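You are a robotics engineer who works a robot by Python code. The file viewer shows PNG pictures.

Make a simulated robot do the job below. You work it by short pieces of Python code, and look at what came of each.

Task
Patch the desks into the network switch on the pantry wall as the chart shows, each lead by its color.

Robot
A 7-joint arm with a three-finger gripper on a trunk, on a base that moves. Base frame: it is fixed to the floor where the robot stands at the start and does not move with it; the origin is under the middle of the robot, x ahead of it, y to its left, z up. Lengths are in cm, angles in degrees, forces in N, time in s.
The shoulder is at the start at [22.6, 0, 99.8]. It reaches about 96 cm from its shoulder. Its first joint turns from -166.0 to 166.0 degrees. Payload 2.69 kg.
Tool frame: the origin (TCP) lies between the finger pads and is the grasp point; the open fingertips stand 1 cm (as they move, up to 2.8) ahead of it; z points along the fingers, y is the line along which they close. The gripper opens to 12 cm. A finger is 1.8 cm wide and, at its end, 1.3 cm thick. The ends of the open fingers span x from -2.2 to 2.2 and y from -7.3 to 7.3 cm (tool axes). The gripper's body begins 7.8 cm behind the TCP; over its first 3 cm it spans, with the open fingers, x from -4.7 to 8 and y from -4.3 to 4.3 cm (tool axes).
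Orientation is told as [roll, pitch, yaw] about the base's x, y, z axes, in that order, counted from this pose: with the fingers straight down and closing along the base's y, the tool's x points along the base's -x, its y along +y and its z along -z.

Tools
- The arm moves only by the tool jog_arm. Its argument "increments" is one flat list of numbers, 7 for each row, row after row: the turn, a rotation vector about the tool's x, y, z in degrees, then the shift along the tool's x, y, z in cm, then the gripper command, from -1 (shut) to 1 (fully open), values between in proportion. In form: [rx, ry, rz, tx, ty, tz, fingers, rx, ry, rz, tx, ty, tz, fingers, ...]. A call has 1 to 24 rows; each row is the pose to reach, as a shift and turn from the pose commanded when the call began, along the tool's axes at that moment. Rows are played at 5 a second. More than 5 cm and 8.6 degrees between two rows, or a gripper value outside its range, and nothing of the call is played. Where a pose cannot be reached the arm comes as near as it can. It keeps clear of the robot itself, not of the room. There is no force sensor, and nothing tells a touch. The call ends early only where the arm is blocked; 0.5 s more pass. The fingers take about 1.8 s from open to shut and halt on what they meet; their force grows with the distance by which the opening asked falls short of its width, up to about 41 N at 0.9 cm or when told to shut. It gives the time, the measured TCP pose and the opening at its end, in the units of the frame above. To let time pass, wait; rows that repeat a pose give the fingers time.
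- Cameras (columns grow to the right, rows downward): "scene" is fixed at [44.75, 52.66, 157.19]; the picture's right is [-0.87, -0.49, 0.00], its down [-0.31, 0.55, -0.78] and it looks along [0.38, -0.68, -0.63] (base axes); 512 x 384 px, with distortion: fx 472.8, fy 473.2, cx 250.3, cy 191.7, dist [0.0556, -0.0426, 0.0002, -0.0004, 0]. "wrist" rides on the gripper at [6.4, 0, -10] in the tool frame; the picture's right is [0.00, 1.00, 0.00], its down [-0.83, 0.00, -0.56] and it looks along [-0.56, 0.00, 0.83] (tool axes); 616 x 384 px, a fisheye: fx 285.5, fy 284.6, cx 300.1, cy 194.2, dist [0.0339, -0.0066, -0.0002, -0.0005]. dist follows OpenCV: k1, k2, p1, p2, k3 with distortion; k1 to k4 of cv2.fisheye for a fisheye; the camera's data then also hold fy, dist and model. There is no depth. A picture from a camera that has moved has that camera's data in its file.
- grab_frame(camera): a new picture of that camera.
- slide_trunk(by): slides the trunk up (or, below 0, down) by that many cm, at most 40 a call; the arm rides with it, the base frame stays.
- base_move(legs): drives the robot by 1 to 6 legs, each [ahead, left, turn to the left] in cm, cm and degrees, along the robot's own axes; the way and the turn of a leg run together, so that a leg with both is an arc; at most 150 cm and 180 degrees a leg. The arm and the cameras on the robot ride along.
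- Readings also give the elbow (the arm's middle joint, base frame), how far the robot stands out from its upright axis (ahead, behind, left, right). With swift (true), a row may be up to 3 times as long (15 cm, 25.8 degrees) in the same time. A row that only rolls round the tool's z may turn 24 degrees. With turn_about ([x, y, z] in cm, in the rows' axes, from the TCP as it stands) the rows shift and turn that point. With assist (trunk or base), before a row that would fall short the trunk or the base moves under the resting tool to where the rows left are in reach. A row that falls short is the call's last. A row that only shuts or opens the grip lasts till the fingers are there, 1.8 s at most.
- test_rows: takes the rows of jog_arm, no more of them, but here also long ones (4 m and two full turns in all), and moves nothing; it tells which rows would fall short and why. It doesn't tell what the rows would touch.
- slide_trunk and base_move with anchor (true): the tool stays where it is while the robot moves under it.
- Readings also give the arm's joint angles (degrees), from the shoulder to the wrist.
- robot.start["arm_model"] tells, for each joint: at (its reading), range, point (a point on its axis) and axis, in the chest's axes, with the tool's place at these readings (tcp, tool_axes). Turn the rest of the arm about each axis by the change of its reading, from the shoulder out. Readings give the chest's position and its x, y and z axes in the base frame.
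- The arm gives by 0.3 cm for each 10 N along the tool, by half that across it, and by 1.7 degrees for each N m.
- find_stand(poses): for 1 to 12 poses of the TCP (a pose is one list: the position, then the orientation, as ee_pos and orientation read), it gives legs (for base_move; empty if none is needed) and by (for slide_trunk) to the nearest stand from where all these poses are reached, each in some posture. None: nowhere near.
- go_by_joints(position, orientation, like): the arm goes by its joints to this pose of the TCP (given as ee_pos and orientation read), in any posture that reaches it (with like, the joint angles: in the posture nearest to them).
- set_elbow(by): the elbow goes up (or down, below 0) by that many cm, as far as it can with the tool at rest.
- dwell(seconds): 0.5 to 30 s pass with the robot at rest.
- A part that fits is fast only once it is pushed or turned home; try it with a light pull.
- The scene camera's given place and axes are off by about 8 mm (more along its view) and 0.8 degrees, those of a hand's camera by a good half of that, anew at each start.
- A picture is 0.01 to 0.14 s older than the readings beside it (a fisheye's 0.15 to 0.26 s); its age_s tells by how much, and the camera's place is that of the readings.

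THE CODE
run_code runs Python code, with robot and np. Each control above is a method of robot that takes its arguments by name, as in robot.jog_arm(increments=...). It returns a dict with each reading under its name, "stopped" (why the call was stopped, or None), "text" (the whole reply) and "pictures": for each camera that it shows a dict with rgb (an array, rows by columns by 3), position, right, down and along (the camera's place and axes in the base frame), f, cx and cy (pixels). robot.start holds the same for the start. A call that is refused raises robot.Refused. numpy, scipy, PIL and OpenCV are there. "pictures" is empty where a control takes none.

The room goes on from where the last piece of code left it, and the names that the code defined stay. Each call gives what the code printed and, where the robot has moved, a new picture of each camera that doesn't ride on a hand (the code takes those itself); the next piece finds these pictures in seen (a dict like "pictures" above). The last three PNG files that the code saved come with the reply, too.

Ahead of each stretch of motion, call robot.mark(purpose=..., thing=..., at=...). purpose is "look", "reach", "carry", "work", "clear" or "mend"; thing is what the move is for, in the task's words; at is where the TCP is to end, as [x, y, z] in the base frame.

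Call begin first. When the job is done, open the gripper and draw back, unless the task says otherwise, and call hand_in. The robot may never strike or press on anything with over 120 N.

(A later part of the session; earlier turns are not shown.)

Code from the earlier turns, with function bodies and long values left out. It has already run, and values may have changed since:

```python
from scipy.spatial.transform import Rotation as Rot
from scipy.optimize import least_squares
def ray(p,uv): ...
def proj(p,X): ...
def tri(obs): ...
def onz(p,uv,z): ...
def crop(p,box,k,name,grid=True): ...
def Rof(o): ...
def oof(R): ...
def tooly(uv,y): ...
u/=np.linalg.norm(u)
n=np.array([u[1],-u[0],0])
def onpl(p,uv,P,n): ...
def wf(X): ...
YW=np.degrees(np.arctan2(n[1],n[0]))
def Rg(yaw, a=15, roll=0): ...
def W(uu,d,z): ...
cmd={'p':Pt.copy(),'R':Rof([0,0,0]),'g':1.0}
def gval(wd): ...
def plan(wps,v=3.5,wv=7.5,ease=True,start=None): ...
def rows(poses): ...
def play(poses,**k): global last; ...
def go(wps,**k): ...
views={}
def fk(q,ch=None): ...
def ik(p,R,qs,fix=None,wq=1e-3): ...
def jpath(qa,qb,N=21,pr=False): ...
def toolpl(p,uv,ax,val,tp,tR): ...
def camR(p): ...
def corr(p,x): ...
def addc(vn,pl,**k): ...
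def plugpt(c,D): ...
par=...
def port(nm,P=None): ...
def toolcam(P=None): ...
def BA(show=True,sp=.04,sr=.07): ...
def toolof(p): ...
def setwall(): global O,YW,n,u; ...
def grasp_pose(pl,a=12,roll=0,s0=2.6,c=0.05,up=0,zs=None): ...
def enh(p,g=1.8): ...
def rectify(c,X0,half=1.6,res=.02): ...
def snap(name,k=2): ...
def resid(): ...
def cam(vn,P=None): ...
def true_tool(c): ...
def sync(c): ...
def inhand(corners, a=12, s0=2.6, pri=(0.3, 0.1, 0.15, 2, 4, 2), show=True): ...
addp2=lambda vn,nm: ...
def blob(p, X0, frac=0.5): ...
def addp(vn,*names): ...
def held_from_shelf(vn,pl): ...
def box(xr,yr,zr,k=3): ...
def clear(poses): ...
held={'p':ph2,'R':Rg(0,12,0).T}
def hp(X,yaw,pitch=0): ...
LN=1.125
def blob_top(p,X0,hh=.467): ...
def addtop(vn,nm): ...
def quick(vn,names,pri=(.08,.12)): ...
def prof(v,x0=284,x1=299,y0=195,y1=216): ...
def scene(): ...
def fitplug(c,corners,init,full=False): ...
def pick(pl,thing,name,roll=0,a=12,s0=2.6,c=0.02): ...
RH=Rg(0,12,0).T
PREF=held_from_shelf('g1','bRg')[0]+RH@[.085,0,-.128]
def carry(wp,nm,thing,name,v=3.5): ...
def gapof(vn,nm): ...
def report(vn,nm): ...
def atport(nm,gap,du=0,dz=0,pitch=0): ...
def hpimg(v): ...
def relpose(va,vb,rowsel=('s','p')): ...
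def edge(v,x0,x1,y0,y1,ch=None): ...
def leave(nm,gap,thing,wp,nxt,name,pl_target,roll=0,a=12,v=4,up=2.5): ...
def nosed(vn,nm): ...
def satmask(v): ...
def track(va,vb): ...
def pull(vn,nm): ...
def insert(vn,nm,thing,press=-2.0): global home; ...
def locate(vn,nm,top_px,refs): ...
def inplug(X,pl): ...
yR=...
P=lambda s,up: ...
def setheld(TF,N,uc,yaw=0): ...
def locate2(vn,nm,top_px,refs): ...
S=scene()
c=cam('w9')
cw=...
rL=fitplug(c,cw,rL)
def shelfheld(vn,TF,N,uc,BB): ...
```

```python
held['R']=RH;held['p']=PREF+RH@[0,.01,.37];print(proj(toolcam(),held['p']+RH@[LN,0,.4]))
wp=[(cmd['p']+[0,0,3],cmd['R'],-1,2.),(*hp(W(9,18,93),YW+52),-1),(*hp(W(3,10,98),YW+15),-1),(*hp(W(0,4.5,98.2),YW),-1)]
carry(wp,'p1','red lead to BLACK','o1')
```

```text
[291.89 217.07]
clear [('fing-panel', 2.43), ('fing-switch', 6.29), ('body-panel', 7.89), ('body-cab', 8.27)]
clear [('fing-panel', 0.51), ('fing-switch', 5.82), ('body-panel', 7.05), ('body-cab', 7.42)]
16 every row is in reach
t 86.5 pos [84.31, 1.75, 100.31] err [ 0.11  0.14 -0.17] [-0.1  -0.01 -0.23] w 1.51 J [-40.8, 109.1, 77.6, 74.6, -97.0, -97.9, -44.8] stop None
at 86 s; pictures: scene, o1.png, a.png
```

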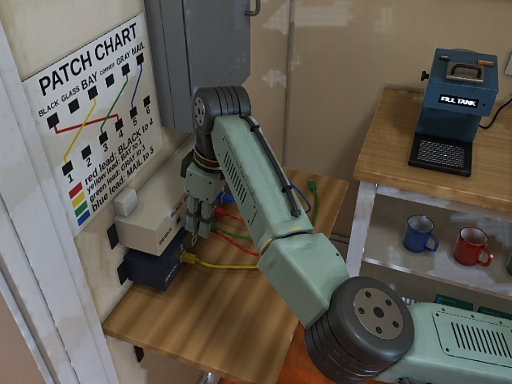

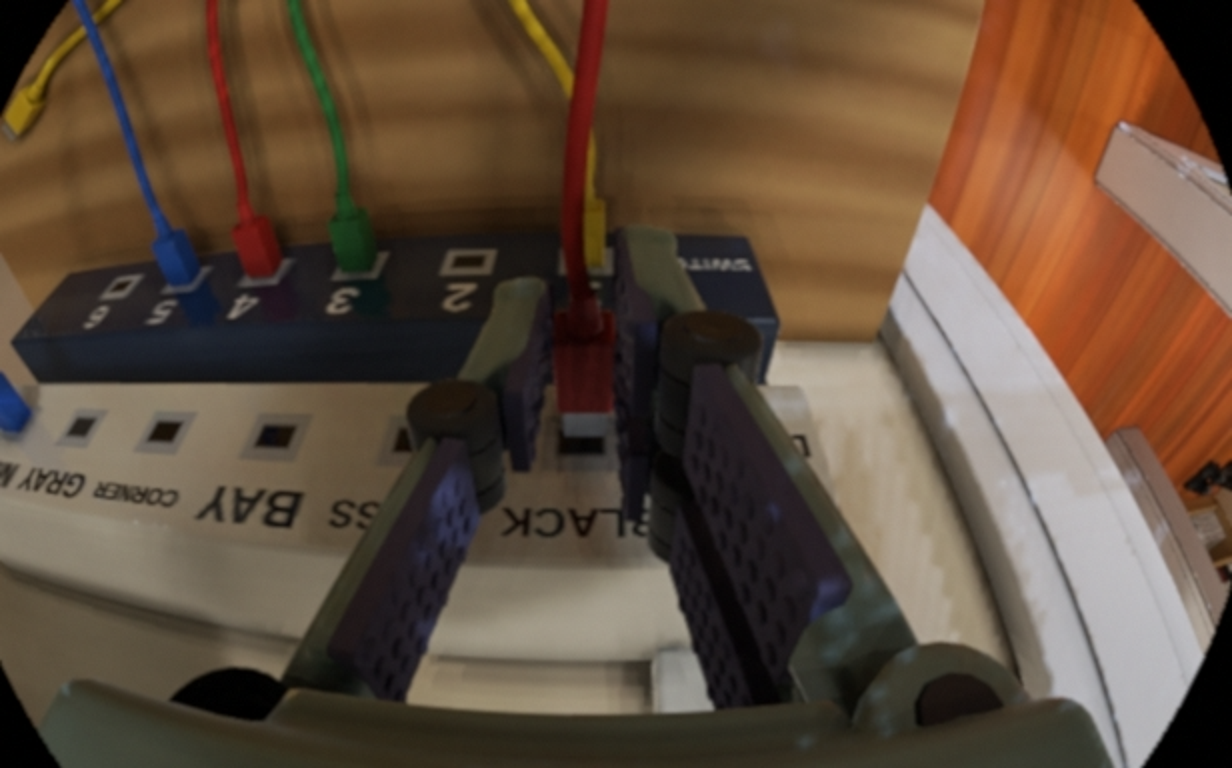

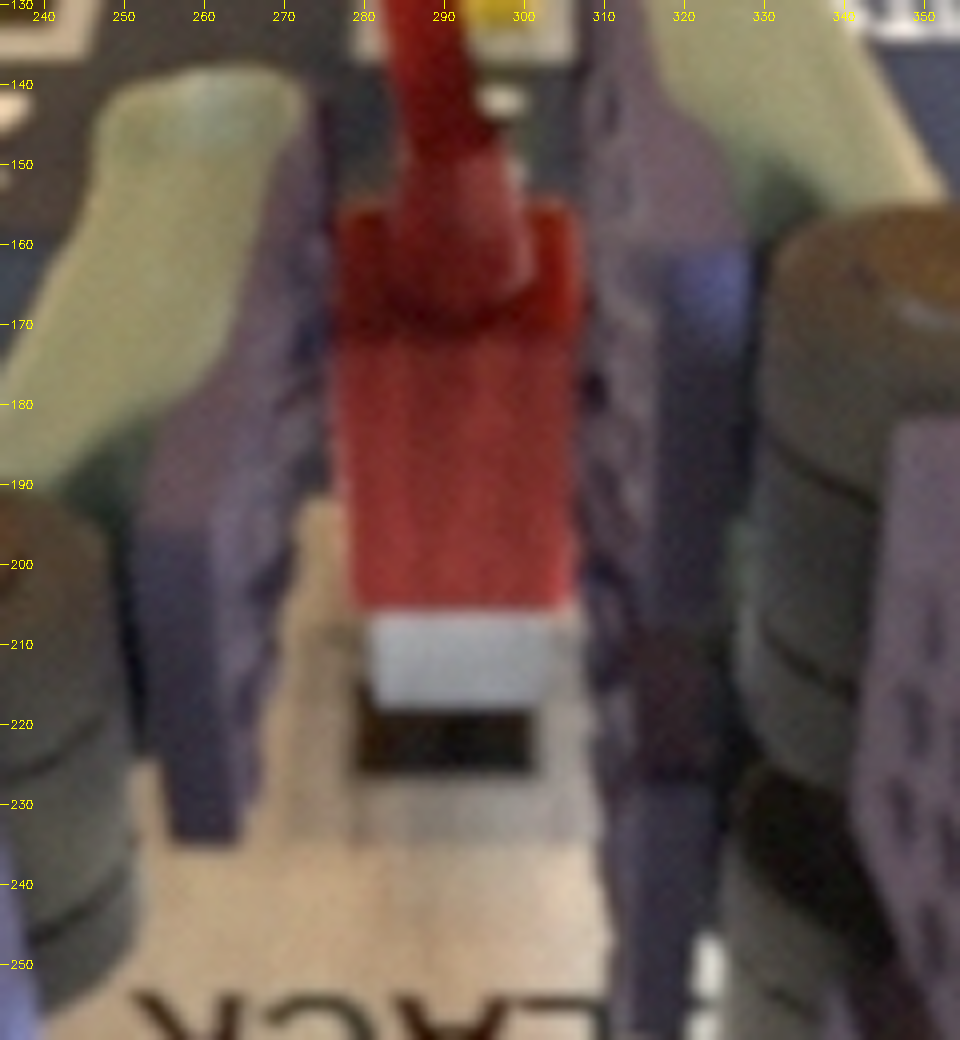

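```python
held['p']=PREF+RH@[0.03,.01,.40]
locate('o1','p1',(290.2,226),['p3','p4','p5','s2'])
e=nosed('o1','p1');assert abs(e[0])<.4 and abs(e[2])<.4 and .4<e[1]<1.3
insert('o1','p1','red plug into BLACK')
S=scene();crop(S,(240,160,360,270),9,'b.png')
```

```text
o1 p3 [137.25 217.63] size [1.29 0.91] off [0.07 0.11]
o1 p4 [ 81.92 215.28] size [1.28 0.91] off [0.11 0.12]
o1 p5 [ 40.13 213.02] size [1.31 0.94] off [0.16 0.14]
o1 s2 [233.87 130.28] size [1.33 0.87] off [-0.02  0.14]
o1 p1 [290.   220.57] w 1.3516263715661574 off [-0.02  0.06]
v [ 0.04  0.07 -0.09 -0.08  0.08  0.15] res [-0.11 -0.05 -0.01 -0.02  0.05 -0.01  0.07  0.05  0.02  0.04]
o1 nose vs port: u 0.128 gap 0.690 z -0.047 rpy [ 0.02 -0.15  0.01]
sync [ 0.05  0.14 -0.09] [ 0.04 -0.15  0.01]
t 87.8 pos [85.59, 1.76, 100.57] err [-0.24 -0.1   0.15] [-0.01  0.71  0.11] w 1.51 J [-38.4, 109.0, 78.3, 70.3, -96.1, -98.4, -43.0] stop None
track o1a [ 0.08 -0.29 -0.   -0.2  -0.16  0.05] 27566 rms 0.031
o1a nose vs port: u -0.012 gap -0.407 z 0.023 rpy [ 0.12 -0.06  0.23]
t 88.8 pos [86.21, 1.77, 100.53] err [-0.67 -0.25  0.18] [-0.11  1.4  -0.09] w 1.51 J [-37.4, 108.7, 78.5, 68.4, -95.6, -98.4, -41.8] stop None
track o1b [-0.02  0.11 -0.02 -0.07  0.22 -0.04] 30914 rms 0.031
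o1b nose vs port: u -0.018 gap -1.136 z 0.019 rpy [ 0.15 -0.24  0.2 ]
depth corrected -1.1552502855882973
t 89.5 pos [86.13, 1.81, 100.47] err [ 0.38 -0.04  0.02] [ 0.09 -0.59 -0.21] w 1.51 J [-38.3, 108.6, 77.9, 70.1, -95.2, -98.0, -42.5] stop None
track o1c [-0.11  0.02  0.03  0.47  0.28 -0.12] 30221 rms 0.034
o1c nose vs port: u -0.013 gap -1.117 z 0.025 rpy [ 0.17 -0.52  0.29]
at 90 s; pictures: scene, a.png, b.png
```

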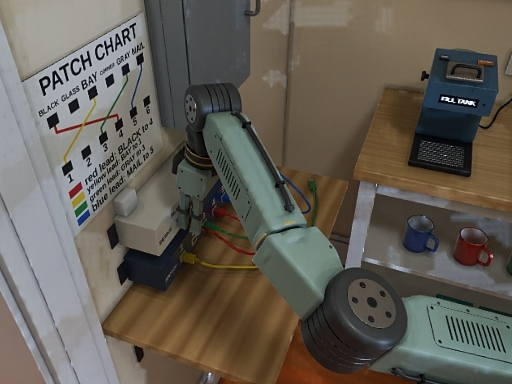

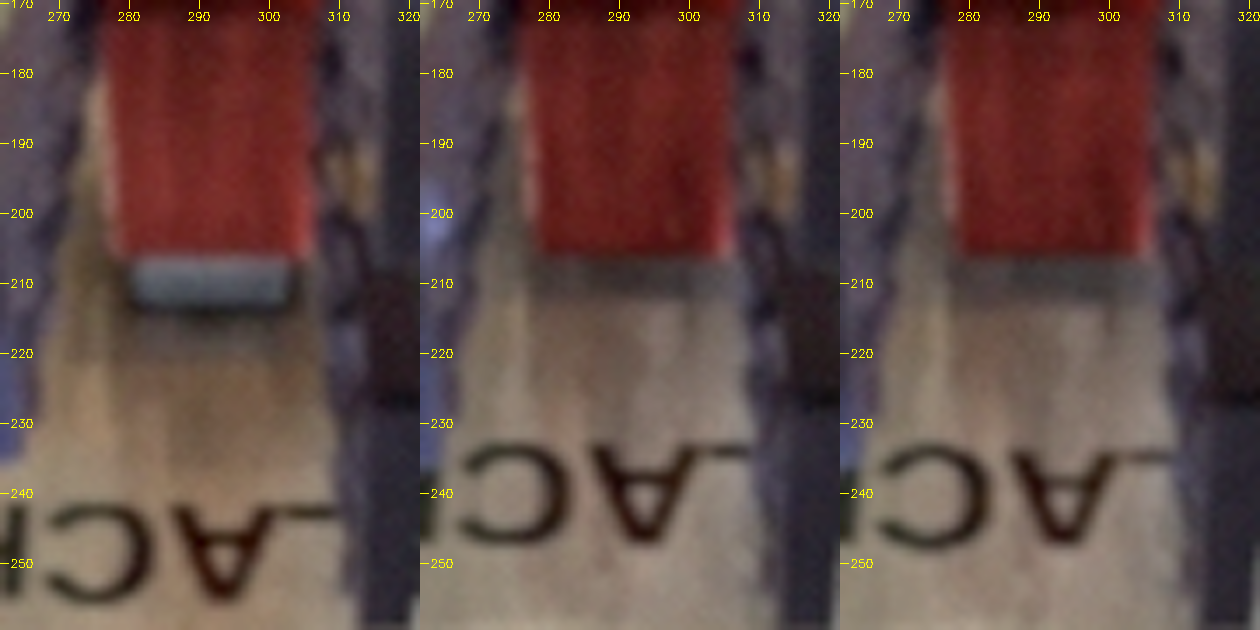

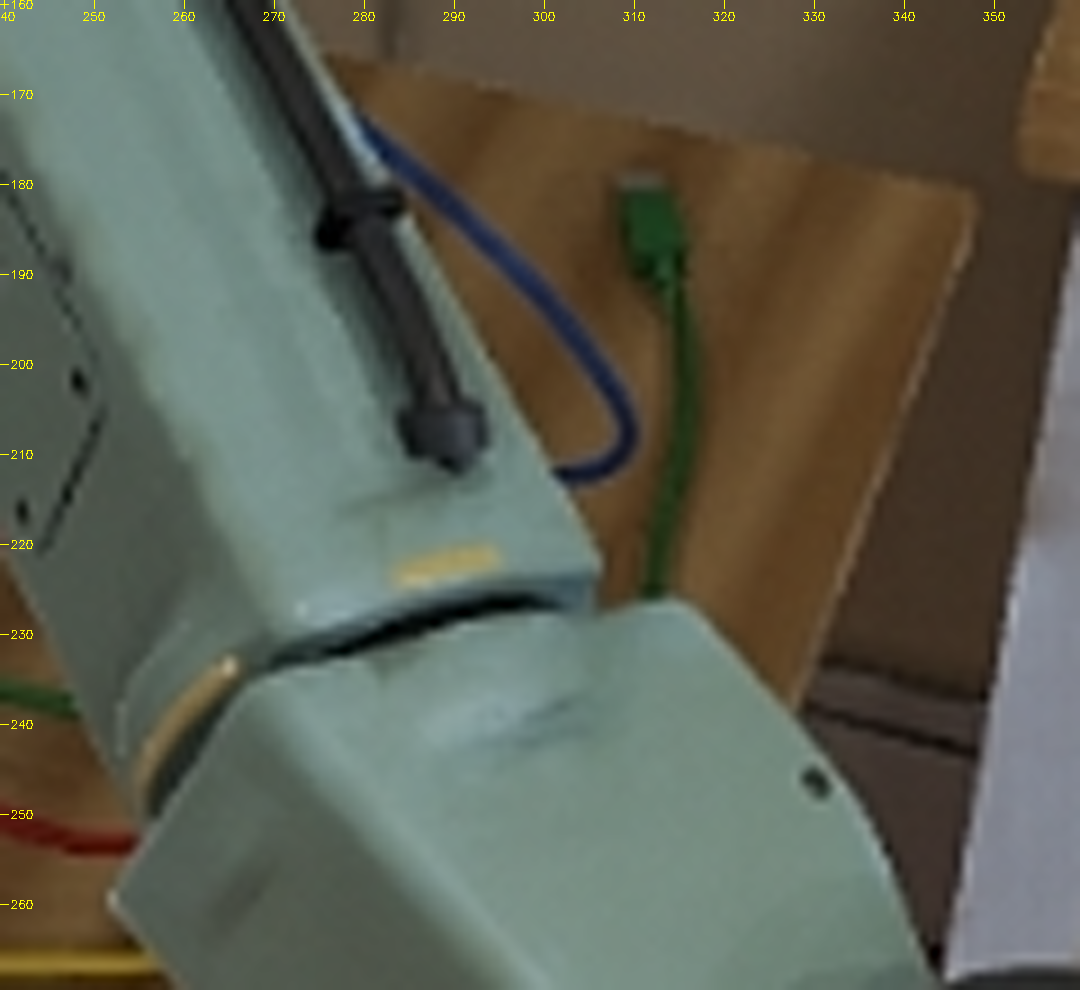

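```python
gR=fitplug(S,dict(TFp=(308.5,181),TFm=(314,180.5),TBp=(310.3,186.3),TBm=(315.8,185.7),Np=(308.3,179.3),Nm=(312.8,179),BBp=(310.3,189.7)),[78,-37,-50])
leave('p1',home,'red plug in BLACK',[(W(-12,13,105),Rg(YW-15,12)),(W(-28,18.5,101),Rg(YW-50,12))],'green lead, right plug','w10',gR)
```

```text
plug [ 78.72 -37.26 -55.24] wall [-37.55  16.47] res [ 0.02 -0.31  0.11 -0.11  0.08  0.52  0.25  0.81 -0.12 -0.83 -0.08 -0.78 -0.26  0.6 ]
clear [('fing-panel', 0.99), ('fing-switch', 7.14), ('body-cab', 7.51), ('block-cab', 7.76)]
16 every row is in reach
t 90.4 pos [86.02, 1.54, 100.45] err [-0.06 -0.36 -0.  ] [ 0.08  0.11 -0.19] w 3.19 J [-37.6, 108.5, 78.0, 69.1, -95.4, -98.6, -42.1] stop None
t 94.1 pos [76.78, -34.69, 90.01] err [-0.13 -0.04  0.17] [-0.17  0.24 -0.23] w 3.19 J [-7.5, 99.3, 81.8, 75.4, -94.4, -88.4, -13.6] stop None
at 94 s; pictures: scene, w10.png, a.png
```

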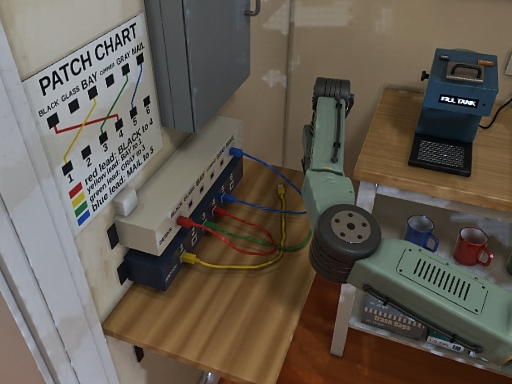

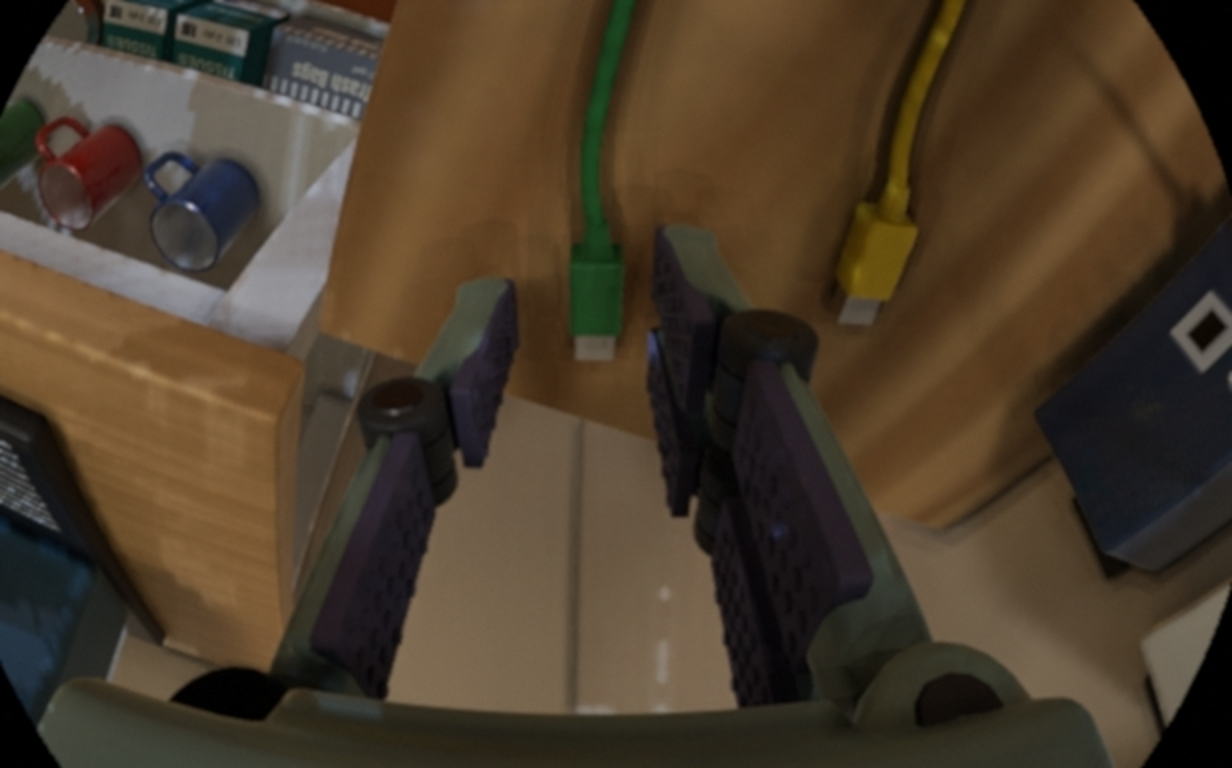

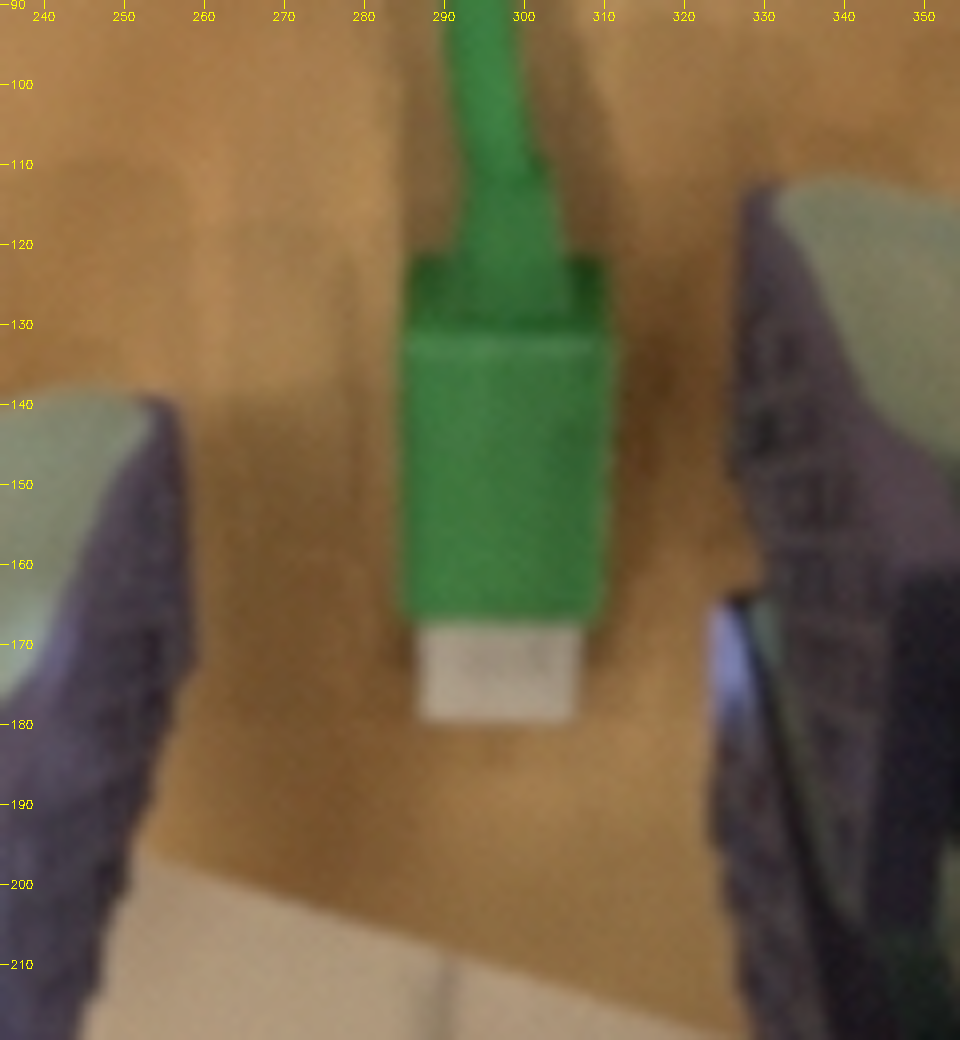

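```python
c=cam('w10')
cw=dict(TBm=(284.3,131.2),TBp=(311.7,131.3),TFm=(284.8,166.8),TFp=(309.5,167.2),Nm=(286.9,179.6),Np=(306.3,179.8),BBm=(285.7,121.5),BBp=(310.7,121.7))
fitplug(c,cw,gR,True);gR=fitplug(c,cw,gR)
sync(c)
pick(gR,'green lead, right plug','g7',s0=2.58,c=-.03);
S=scene();crop(S,(170,140,330,280),7,'b.png')
```

```text
plug [ 78.6  -37.2  -56.56  -0.01  -0.6   -0.8 ] wall [-37.46  16.58] res [ 0.57 -0.08 -0.4   0.33  0.32  0.34 -0.45  0.33  0.49 -0.07 -0.26  0.02 -0.14 -0.58 -0.13 -0.29]
plug [ 78.59 -37.18 -56.44] wall [-37.44  16.58] res [ 0.42  0.13 -0.49  0.63  0.3   0.21 -0.46  0.33  0.54 -0.37 -0.21 -0.17 -0.08 -0.64 -0.   -0.26]
sync [-0.21 -0.2   0.11] [-0.13  0.2   0.02]
clear [('body-panel', 13.65), ('fing-switch', 13.75), ('body-switch', 13.98), ('fing-panel', 14.14)]
t 95.8 pos [76.87, -34.54, 87.2] err [ 0.03  0.   -0.06] [-0.08 -0.06 -0.36] w 1.53 J [-8.4, 97.8, 83.9, 76.7, -93.8, -85.8, -12.4] stop None
at 96 s; pictures: scene, g7.png, a.png, b.png
```

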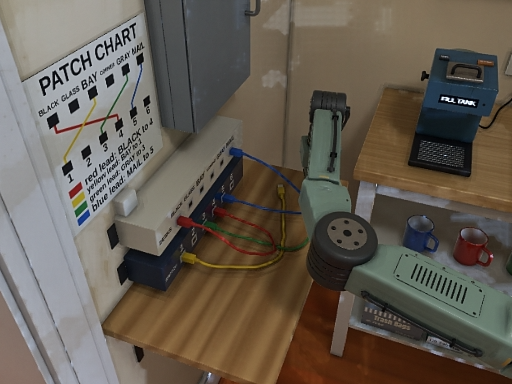

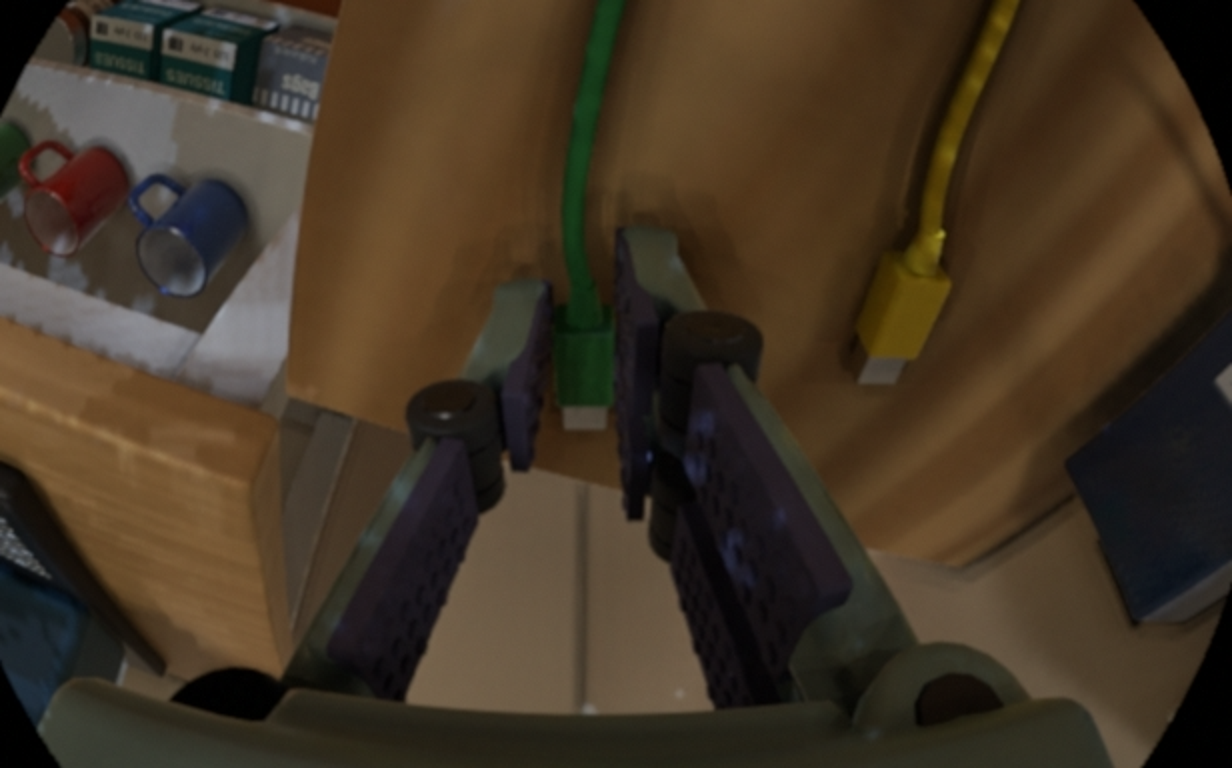

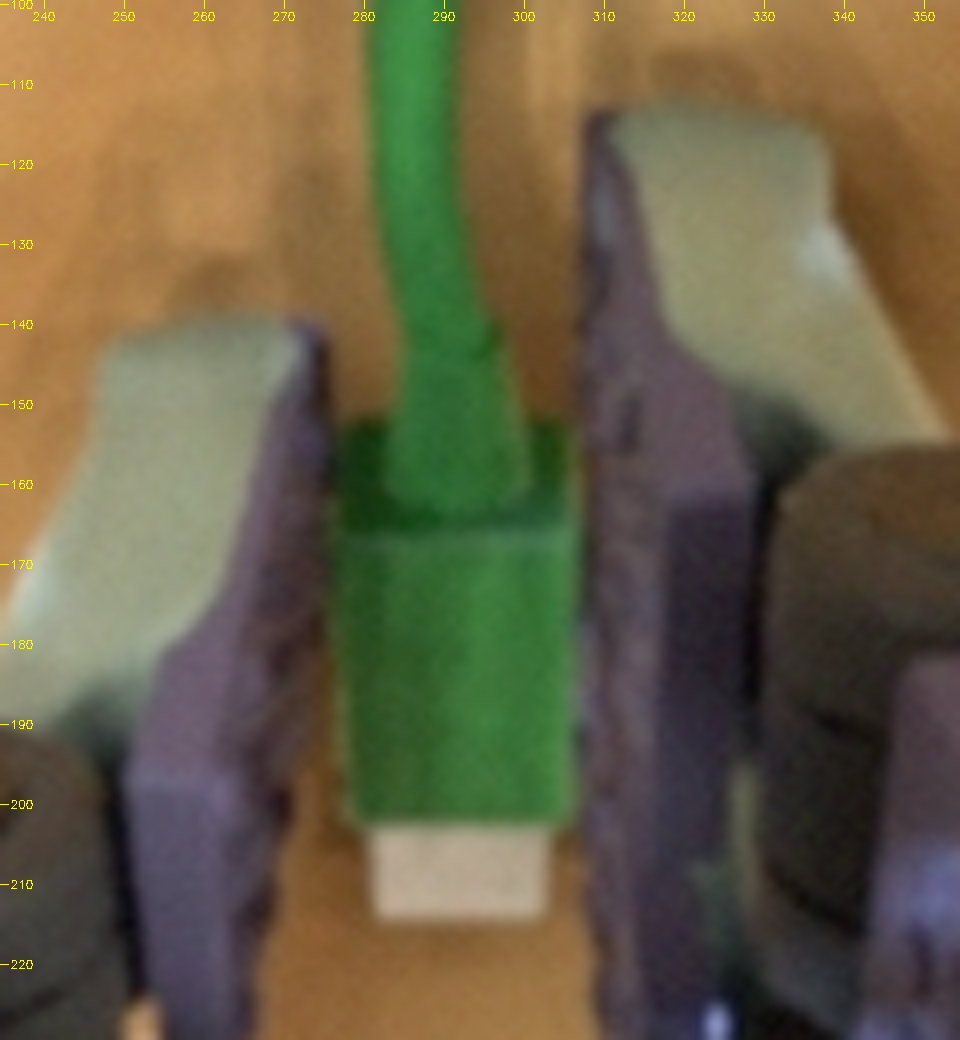

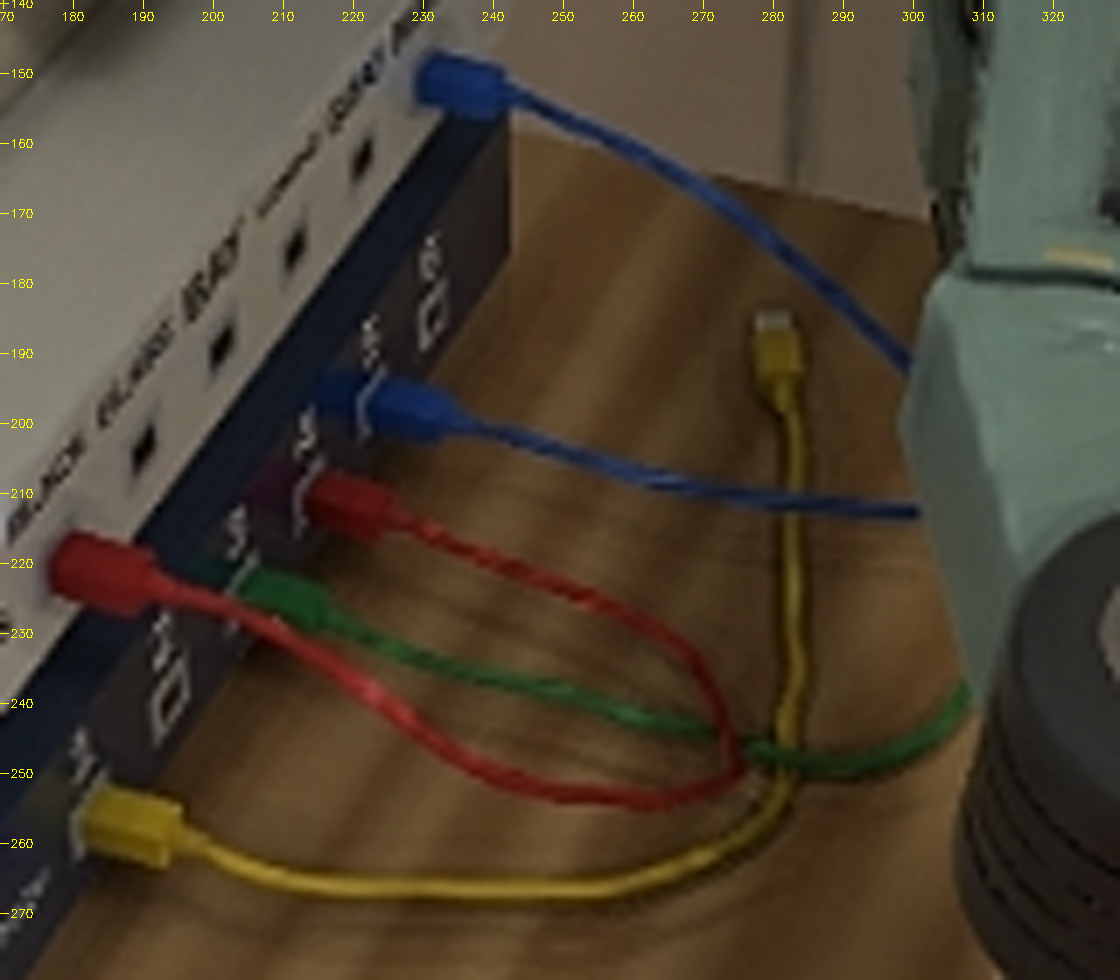

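```python
shelfheld('g7',202.5,214.4,292,152)
held['R']=RH;held['p']=PREF+RH@[-.03,.015,.17];print(proj(toolcam(),held['p']+RH@[LN,0,.4]))
wp=[(cmd['p']+[0,0,2.5]-n*1,cmd['R'],-1,2.),(*hp(W(-33,21.5,92),YW-48),-1),(*hp(W(-26,21,99),YW-25),-1),(*hp(W(-20.3,12,101),YW-3),-1),(*hp(W(-20,4.5,98.5),YW),-1)]
carry(wp,'p5','green lead to GRAY','q1')
```

```text
g7 rel PREF (s,t,h) [-0.28  0.04  0.43] tool z 87.02 reading 87.2
[292.03 214.02]
clear [('fing-panel', 2.4), ('block-cab', 2.57), ('body-cab', 4.56), ('fing-cab', 5.06)]
clear [('fing-panel', 0.48), ('block-cab', 0.64), ('body-cab', 2.74), ('wrist-cab', 3.28)]
16 every row is in reach
t 99.5 pos [87.38, -18.28, 100.78] err [ 0.12 -0.09  0.1 ] [-0.19 -0.03 -0.56] w 1.53 J [-11.3, 111.5, 86.1, 53.8, -95.8, -98.2, -51.7] stop None
at 99 s; pictures: scene, q1.png, a.png
```

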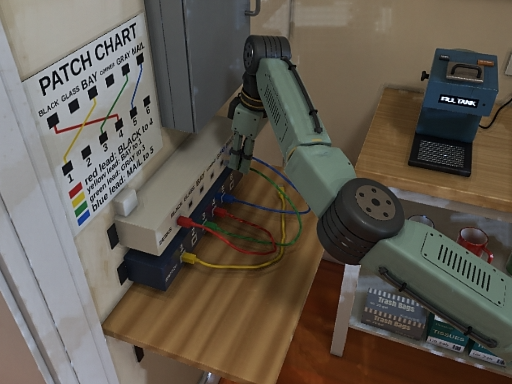

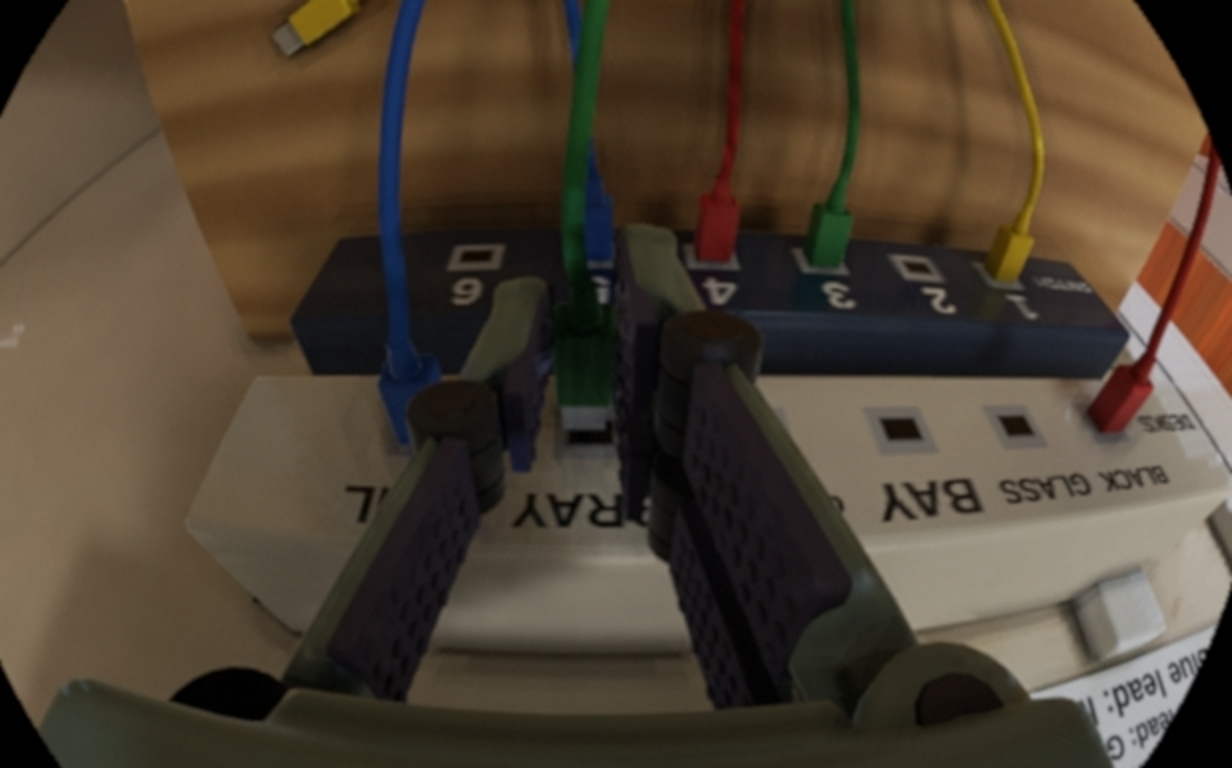

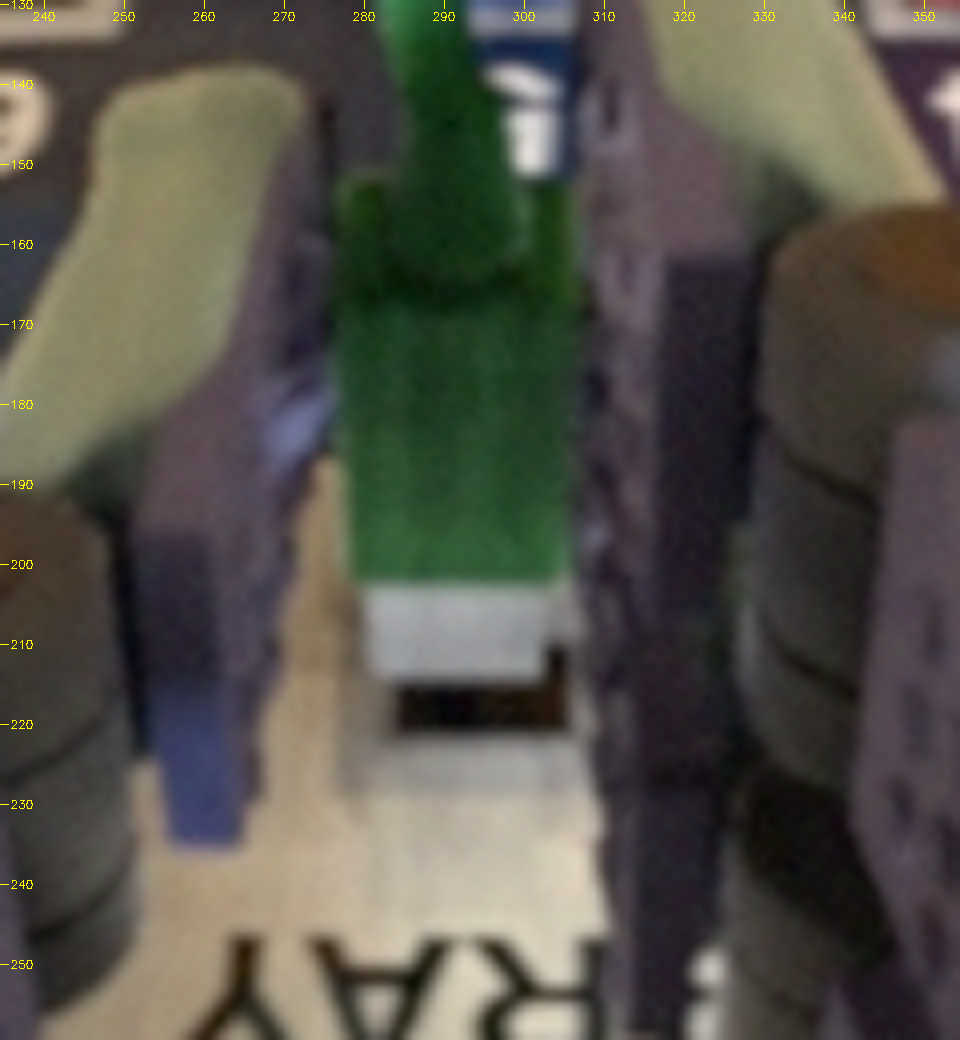

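```python
held['p']=PREF+RH@[-.11,.01,.27]
locate2('q1','p5',(294.7,220.8),['p3','p2','s2','s6'])
e=nosed('q1','p5');assert abs(e[0])<.4 and abs(e[2])<.45 and .4<e[1]<1.3
insert('q1','p5','green plug into GRAY')
S=scene();crop(S,(230,140,340,280),7,'b.png')
```

```text
q1 p3 [450.19 214.01] size [1.29 0.9 ] off [-0.08  0.06]
q1 p2 [507.75 212.39] size [1.28 0.9 ] off [-0.12  0.05]
q1 s2 [458.18 133.34] size [1.22 0.86] off [-0.12  0.1 ]
q1 s6 [237.75 127.7 ] size [1.32 0.87] off [0.01 0.12]
v [ 0.21  0.02 -0.07 -0.05  0.13  0.02] res [-0.03 -0.03  0.03 -0.01  0.05  0.05 -0.    0.02]
q1 nose vs port: u -0.142 gap 0.722 z 0.130 rpy [-0.07  0.06 -0.18]
top px [294.59 221.63] (294.7, 220.8)
sync [ 0.18 -0.09  0.03] [-0.07  0.05 -0.18]
t 100.7 pos [88.77, -18.06, 100.68] err [-0.23 -0.14  0.13] [-0.04  0.3  -0.41] w 1.53 J [-9.6, 110.9, 86.5, 49.6, -94.6, -98.2, -49.0] stop None
track q1a [-0.07 -0.14 -0.05 -0.24  0.01  0.  ] 31716 rms 0.035
q1a nose vs port: u 0.060 gap -0.399 z 0.026 rpy [ 0.11 -0.52 -0.06]
t 101.6 pos [89.3, -17.87, 100.6] err [-0.75 -0.11  0.11] [-0.18  1.19 -0.41] w 1.53 J [-8.1, 110.6, 86.7, 46.6, -94.0, -98.3, -47.4] stop None
track q1b [-0.09  0.15  0.16  0.15 -0.1   0.07] 34681 rms 0.034
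q1b nose vs port: u 0.028 gap -1.119 z 0.029 rpy [ 0.09 -0.28 -0.08]
depth corrected -1.1478270540153297
t 102.3 pos [89.18, -18.02, 100.53] err [ 0.27 -0.09 -0.05] [-0.14 -1.03 -0.48] w 1.53 J [-9.9, 110.7, 85.9, 50.1, -93.7, -97.6, -49.1] stop None
track q1c [-0.13  0.05  0.02  0.46  0.29  0.07] 33770 rms 0.024
q1c nose vs port: u 0.032 gap -1.107 z 0.032 rpy [-0.   -0.61 -0.04]
at 102 s; pictures: scene, a.png, b.png
```

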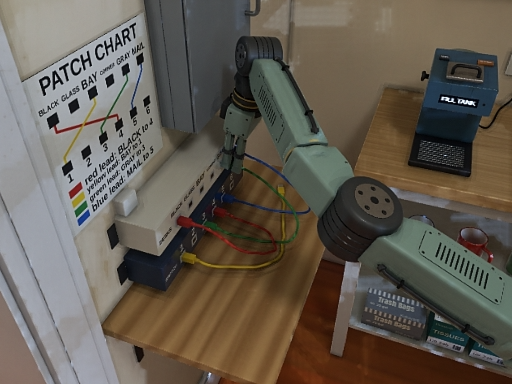

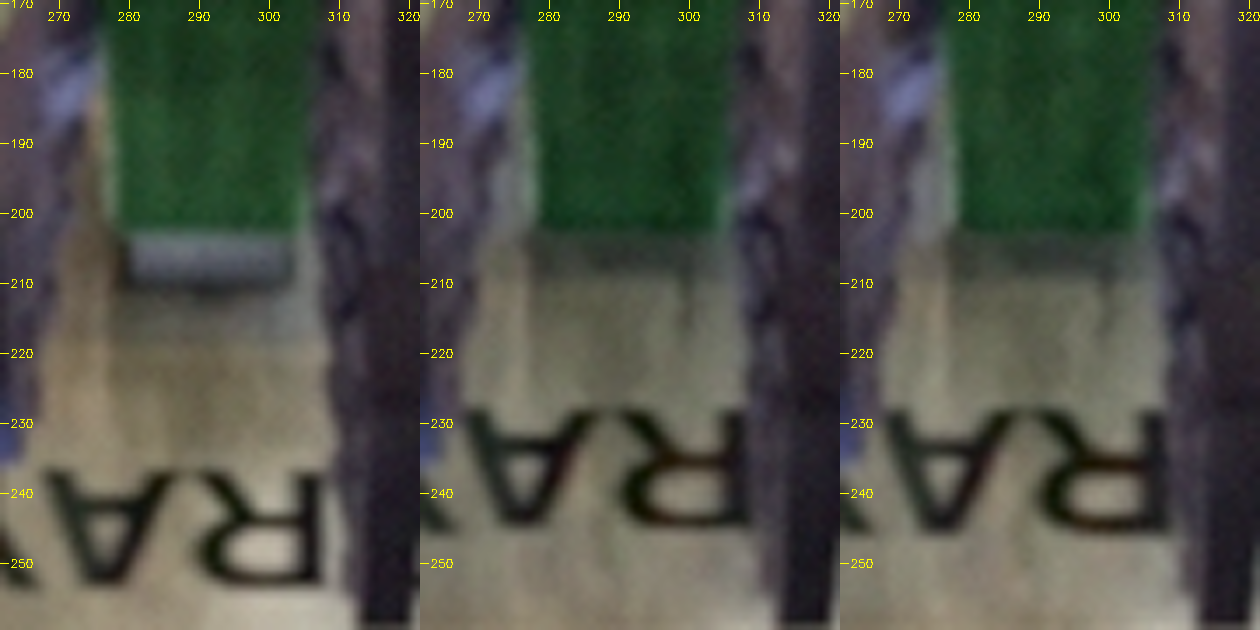

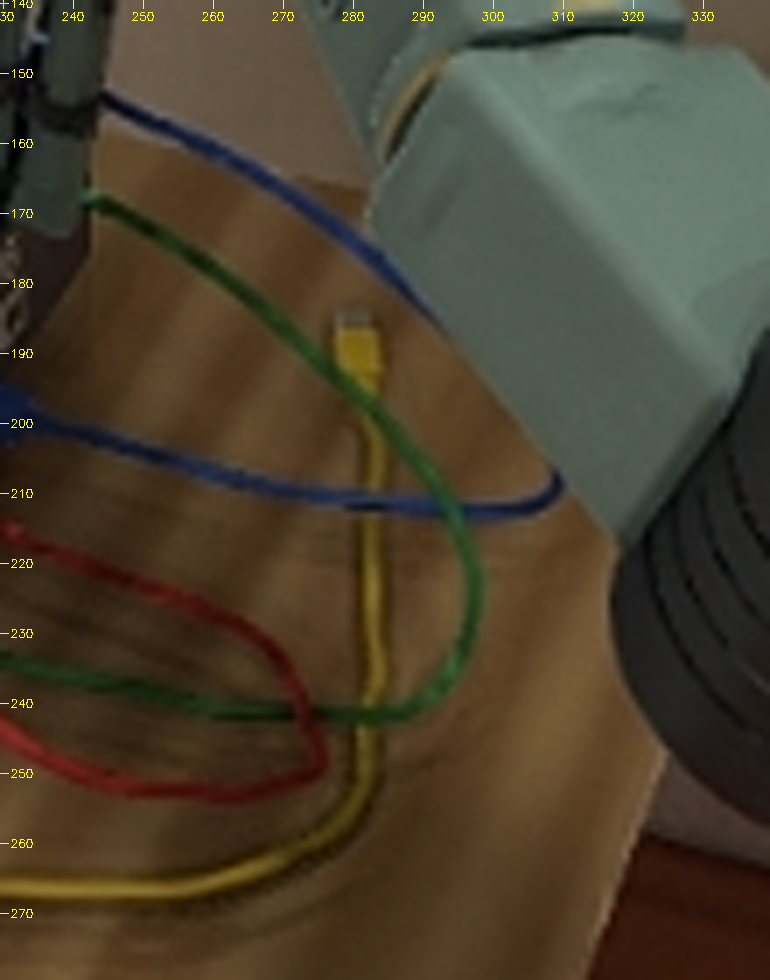

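```python
def curve3(cA,ptsA,cB,ptsB):
    from scipy.interpolate import splprep,splev
    tck,_=splprep(np.array(ptsB,float).T,s=0,k=min(3,len(ptsB)-1));B=np.array(splev(np.linspace(0,1,300),tck)).T;out=[]
    for a in ptsA:
        d=ray(cA,a);X=cA['position']+np.outer(np.arange(70,125,.05),d);m=proj(cB,X);D=np.linalg.norm(m[:,None]-B[None],axis=2).min(1);i=D.argmin();out.append(np.r_[wf(X[i]),D[i]])
    return np.array(out)
print(curve3(S,[(244,153.7),(252,157),(260,161),(270,166.5),(280,174),(290,183)],cam('q1'),[(201,175),(197,140),(195.5,100),(197,60),(201,25),(207,0)]))
print(curve3(S,[(244,168),(252,172),(260,177.5),(270,186),(280,196)],cam('q1c'),[(289,140),(286,100),(289,60),(294,25),(299,0)]))
for uu_ in(-25,-24,-23): print(uu_,[wf(onpl(S,q,W(uu_,0,90),u)).round(1).tolist() for q in[(280,174),(290,183),(300,192),(308,203),(309.5,208)]])
for uu_ in(-20,-18,-16): print(uu_,[wf(onpl(S,q,W(uu_,0,90),u)).round(1).tolist() for q in[(280,196),(290,207),(296,218),(297.5,227)]])
yR=fitplug(cam('g7'),dict(TBm=(451,137),TBp=(475.5,140),TFm=(435,177.5),TFp=(459,179),Nm=(429.5,191),Np=(447.5,192)),yR)
p,R=grasp_pose(yR,12,0);print({k:wf(p+R@np.array(q)).round(1).tolist() for k,q in dict(tip=(0,0,2.8),rearknuckle=(2.2,0,-2),bodyrear=(2.6,0,-7.8),camlow=(7,0,-8.5),camrear=(8,0,-10.8)).items()})
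```

```text
[[-24.92   3.38  98.07   0.09]
 [-24.72   5.37  97.79   0.3 ]
 [-24.49   7.36  97.35   0.24]
 [-24.05   9.87  96.79   0.21]
 [-24.16  12.21  95.28  15.3 ]
 [-26.49  13.98  91.61  51.82]]
[[-20.13   5.29  97.83   0.47]
 [-20.02   7.17  97.32   0.41]
 [-19.71   9.13  96.59   0.39]
 [-20.2   11.28  94.54  43.01]
 [-21.36  13.29  91.46  82.12]]
-25 [[-25.0, 12.0, 94.6], [-25.0, 14.4, 92.8], [-25.0, 16.8, 90.9], [-25.0, 18.9, 88.3], [-25.0, 19.4, 87.0]]
-24 [[-24.0, 12.3, 95.4], [-24.0, 14.7, 93.6], [-24.0, 17.1, 91.7], [-24.0, 19.1, 89.1], [-24.0, 19.6, 87.8]]
-23 [[-23.0, 12.6, 96.2], [-23.0, 14.9, 94.4], [-23.0, 17.3, 92.5], [-23.0, 19.3, 90.0], [-23.0, 19.8, 88.7]]
-20 [[-20.0, 13.7, 92.6], [-20.0, 16.1, 90.2], [-20.0, 17.6, 87.5], [-20.0, 18.1, 85.0]]
-18 [[-18.0, 14.3, 94.3], [-18.0, 16.6, 92.0], [-18.0, 18.1, 89.3], [-18.0, 18.6, 86.8]]
-16 [[-16.0, 14.9, 96.0], [-16.0, 17.2, 93.7], [-16.0, 18.6, 91.1], [-16.0, 19.1, 88.7]]
plug [ 84.08 -31.11 -56.59] wall [-32.27  10.24] res [ 0.09  0.31  0.7  -0.57 -0.25  0.51 -0.81 -0.39 -0.12  0.52  0.39 -0.31]
{'tip': [-29.9, 11.3, 84.6], 'rearknuckle': [-27.1, 12.6, 88.8], 'bodyrear': [-25.6, 13.3, 94.4], 'camlow': [-21.6, 15.2, 94.2], 'camrear': [-20.2, 15.8, 96.2]}
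at 102 s; pictures: none, as the robot has not moved
```

```python
leave('p5',home,'green plug in GRAY',[(W(-27,10,104.5),Rg(YW-35,12)),(W(-31,11.5,98),Rg(YW-62,12))],'yellow lead, right plug','w11',yR)
```

```text
clear [('fing-panel', 0.92), ('block-cab', 1.09), ('body-cab', 2.94), ('fing-cab', 3.27)]
15 every row is in reach
t 103.2 pos [89.18, -17.83, 100.39] err [-0.06  0.05 -0.19] [ 0.25 -0.37 -0.07] w 3.17 J [-9.0, 110.5, 86.1, 48.4, -93.6, -98.3, -48.6] stop None
t 106.5 pos [82.26, -28.16, 89.77] err [-0.07  0.29 -0.07] [ 0.19 -0.11 -0.07] w 3.17 J [-12.1, 99.1, 82.2, 69.3, -95.3, -88.7, -1.6] stop None
at 107 s; pictures: scene, w11.png, a.png
```

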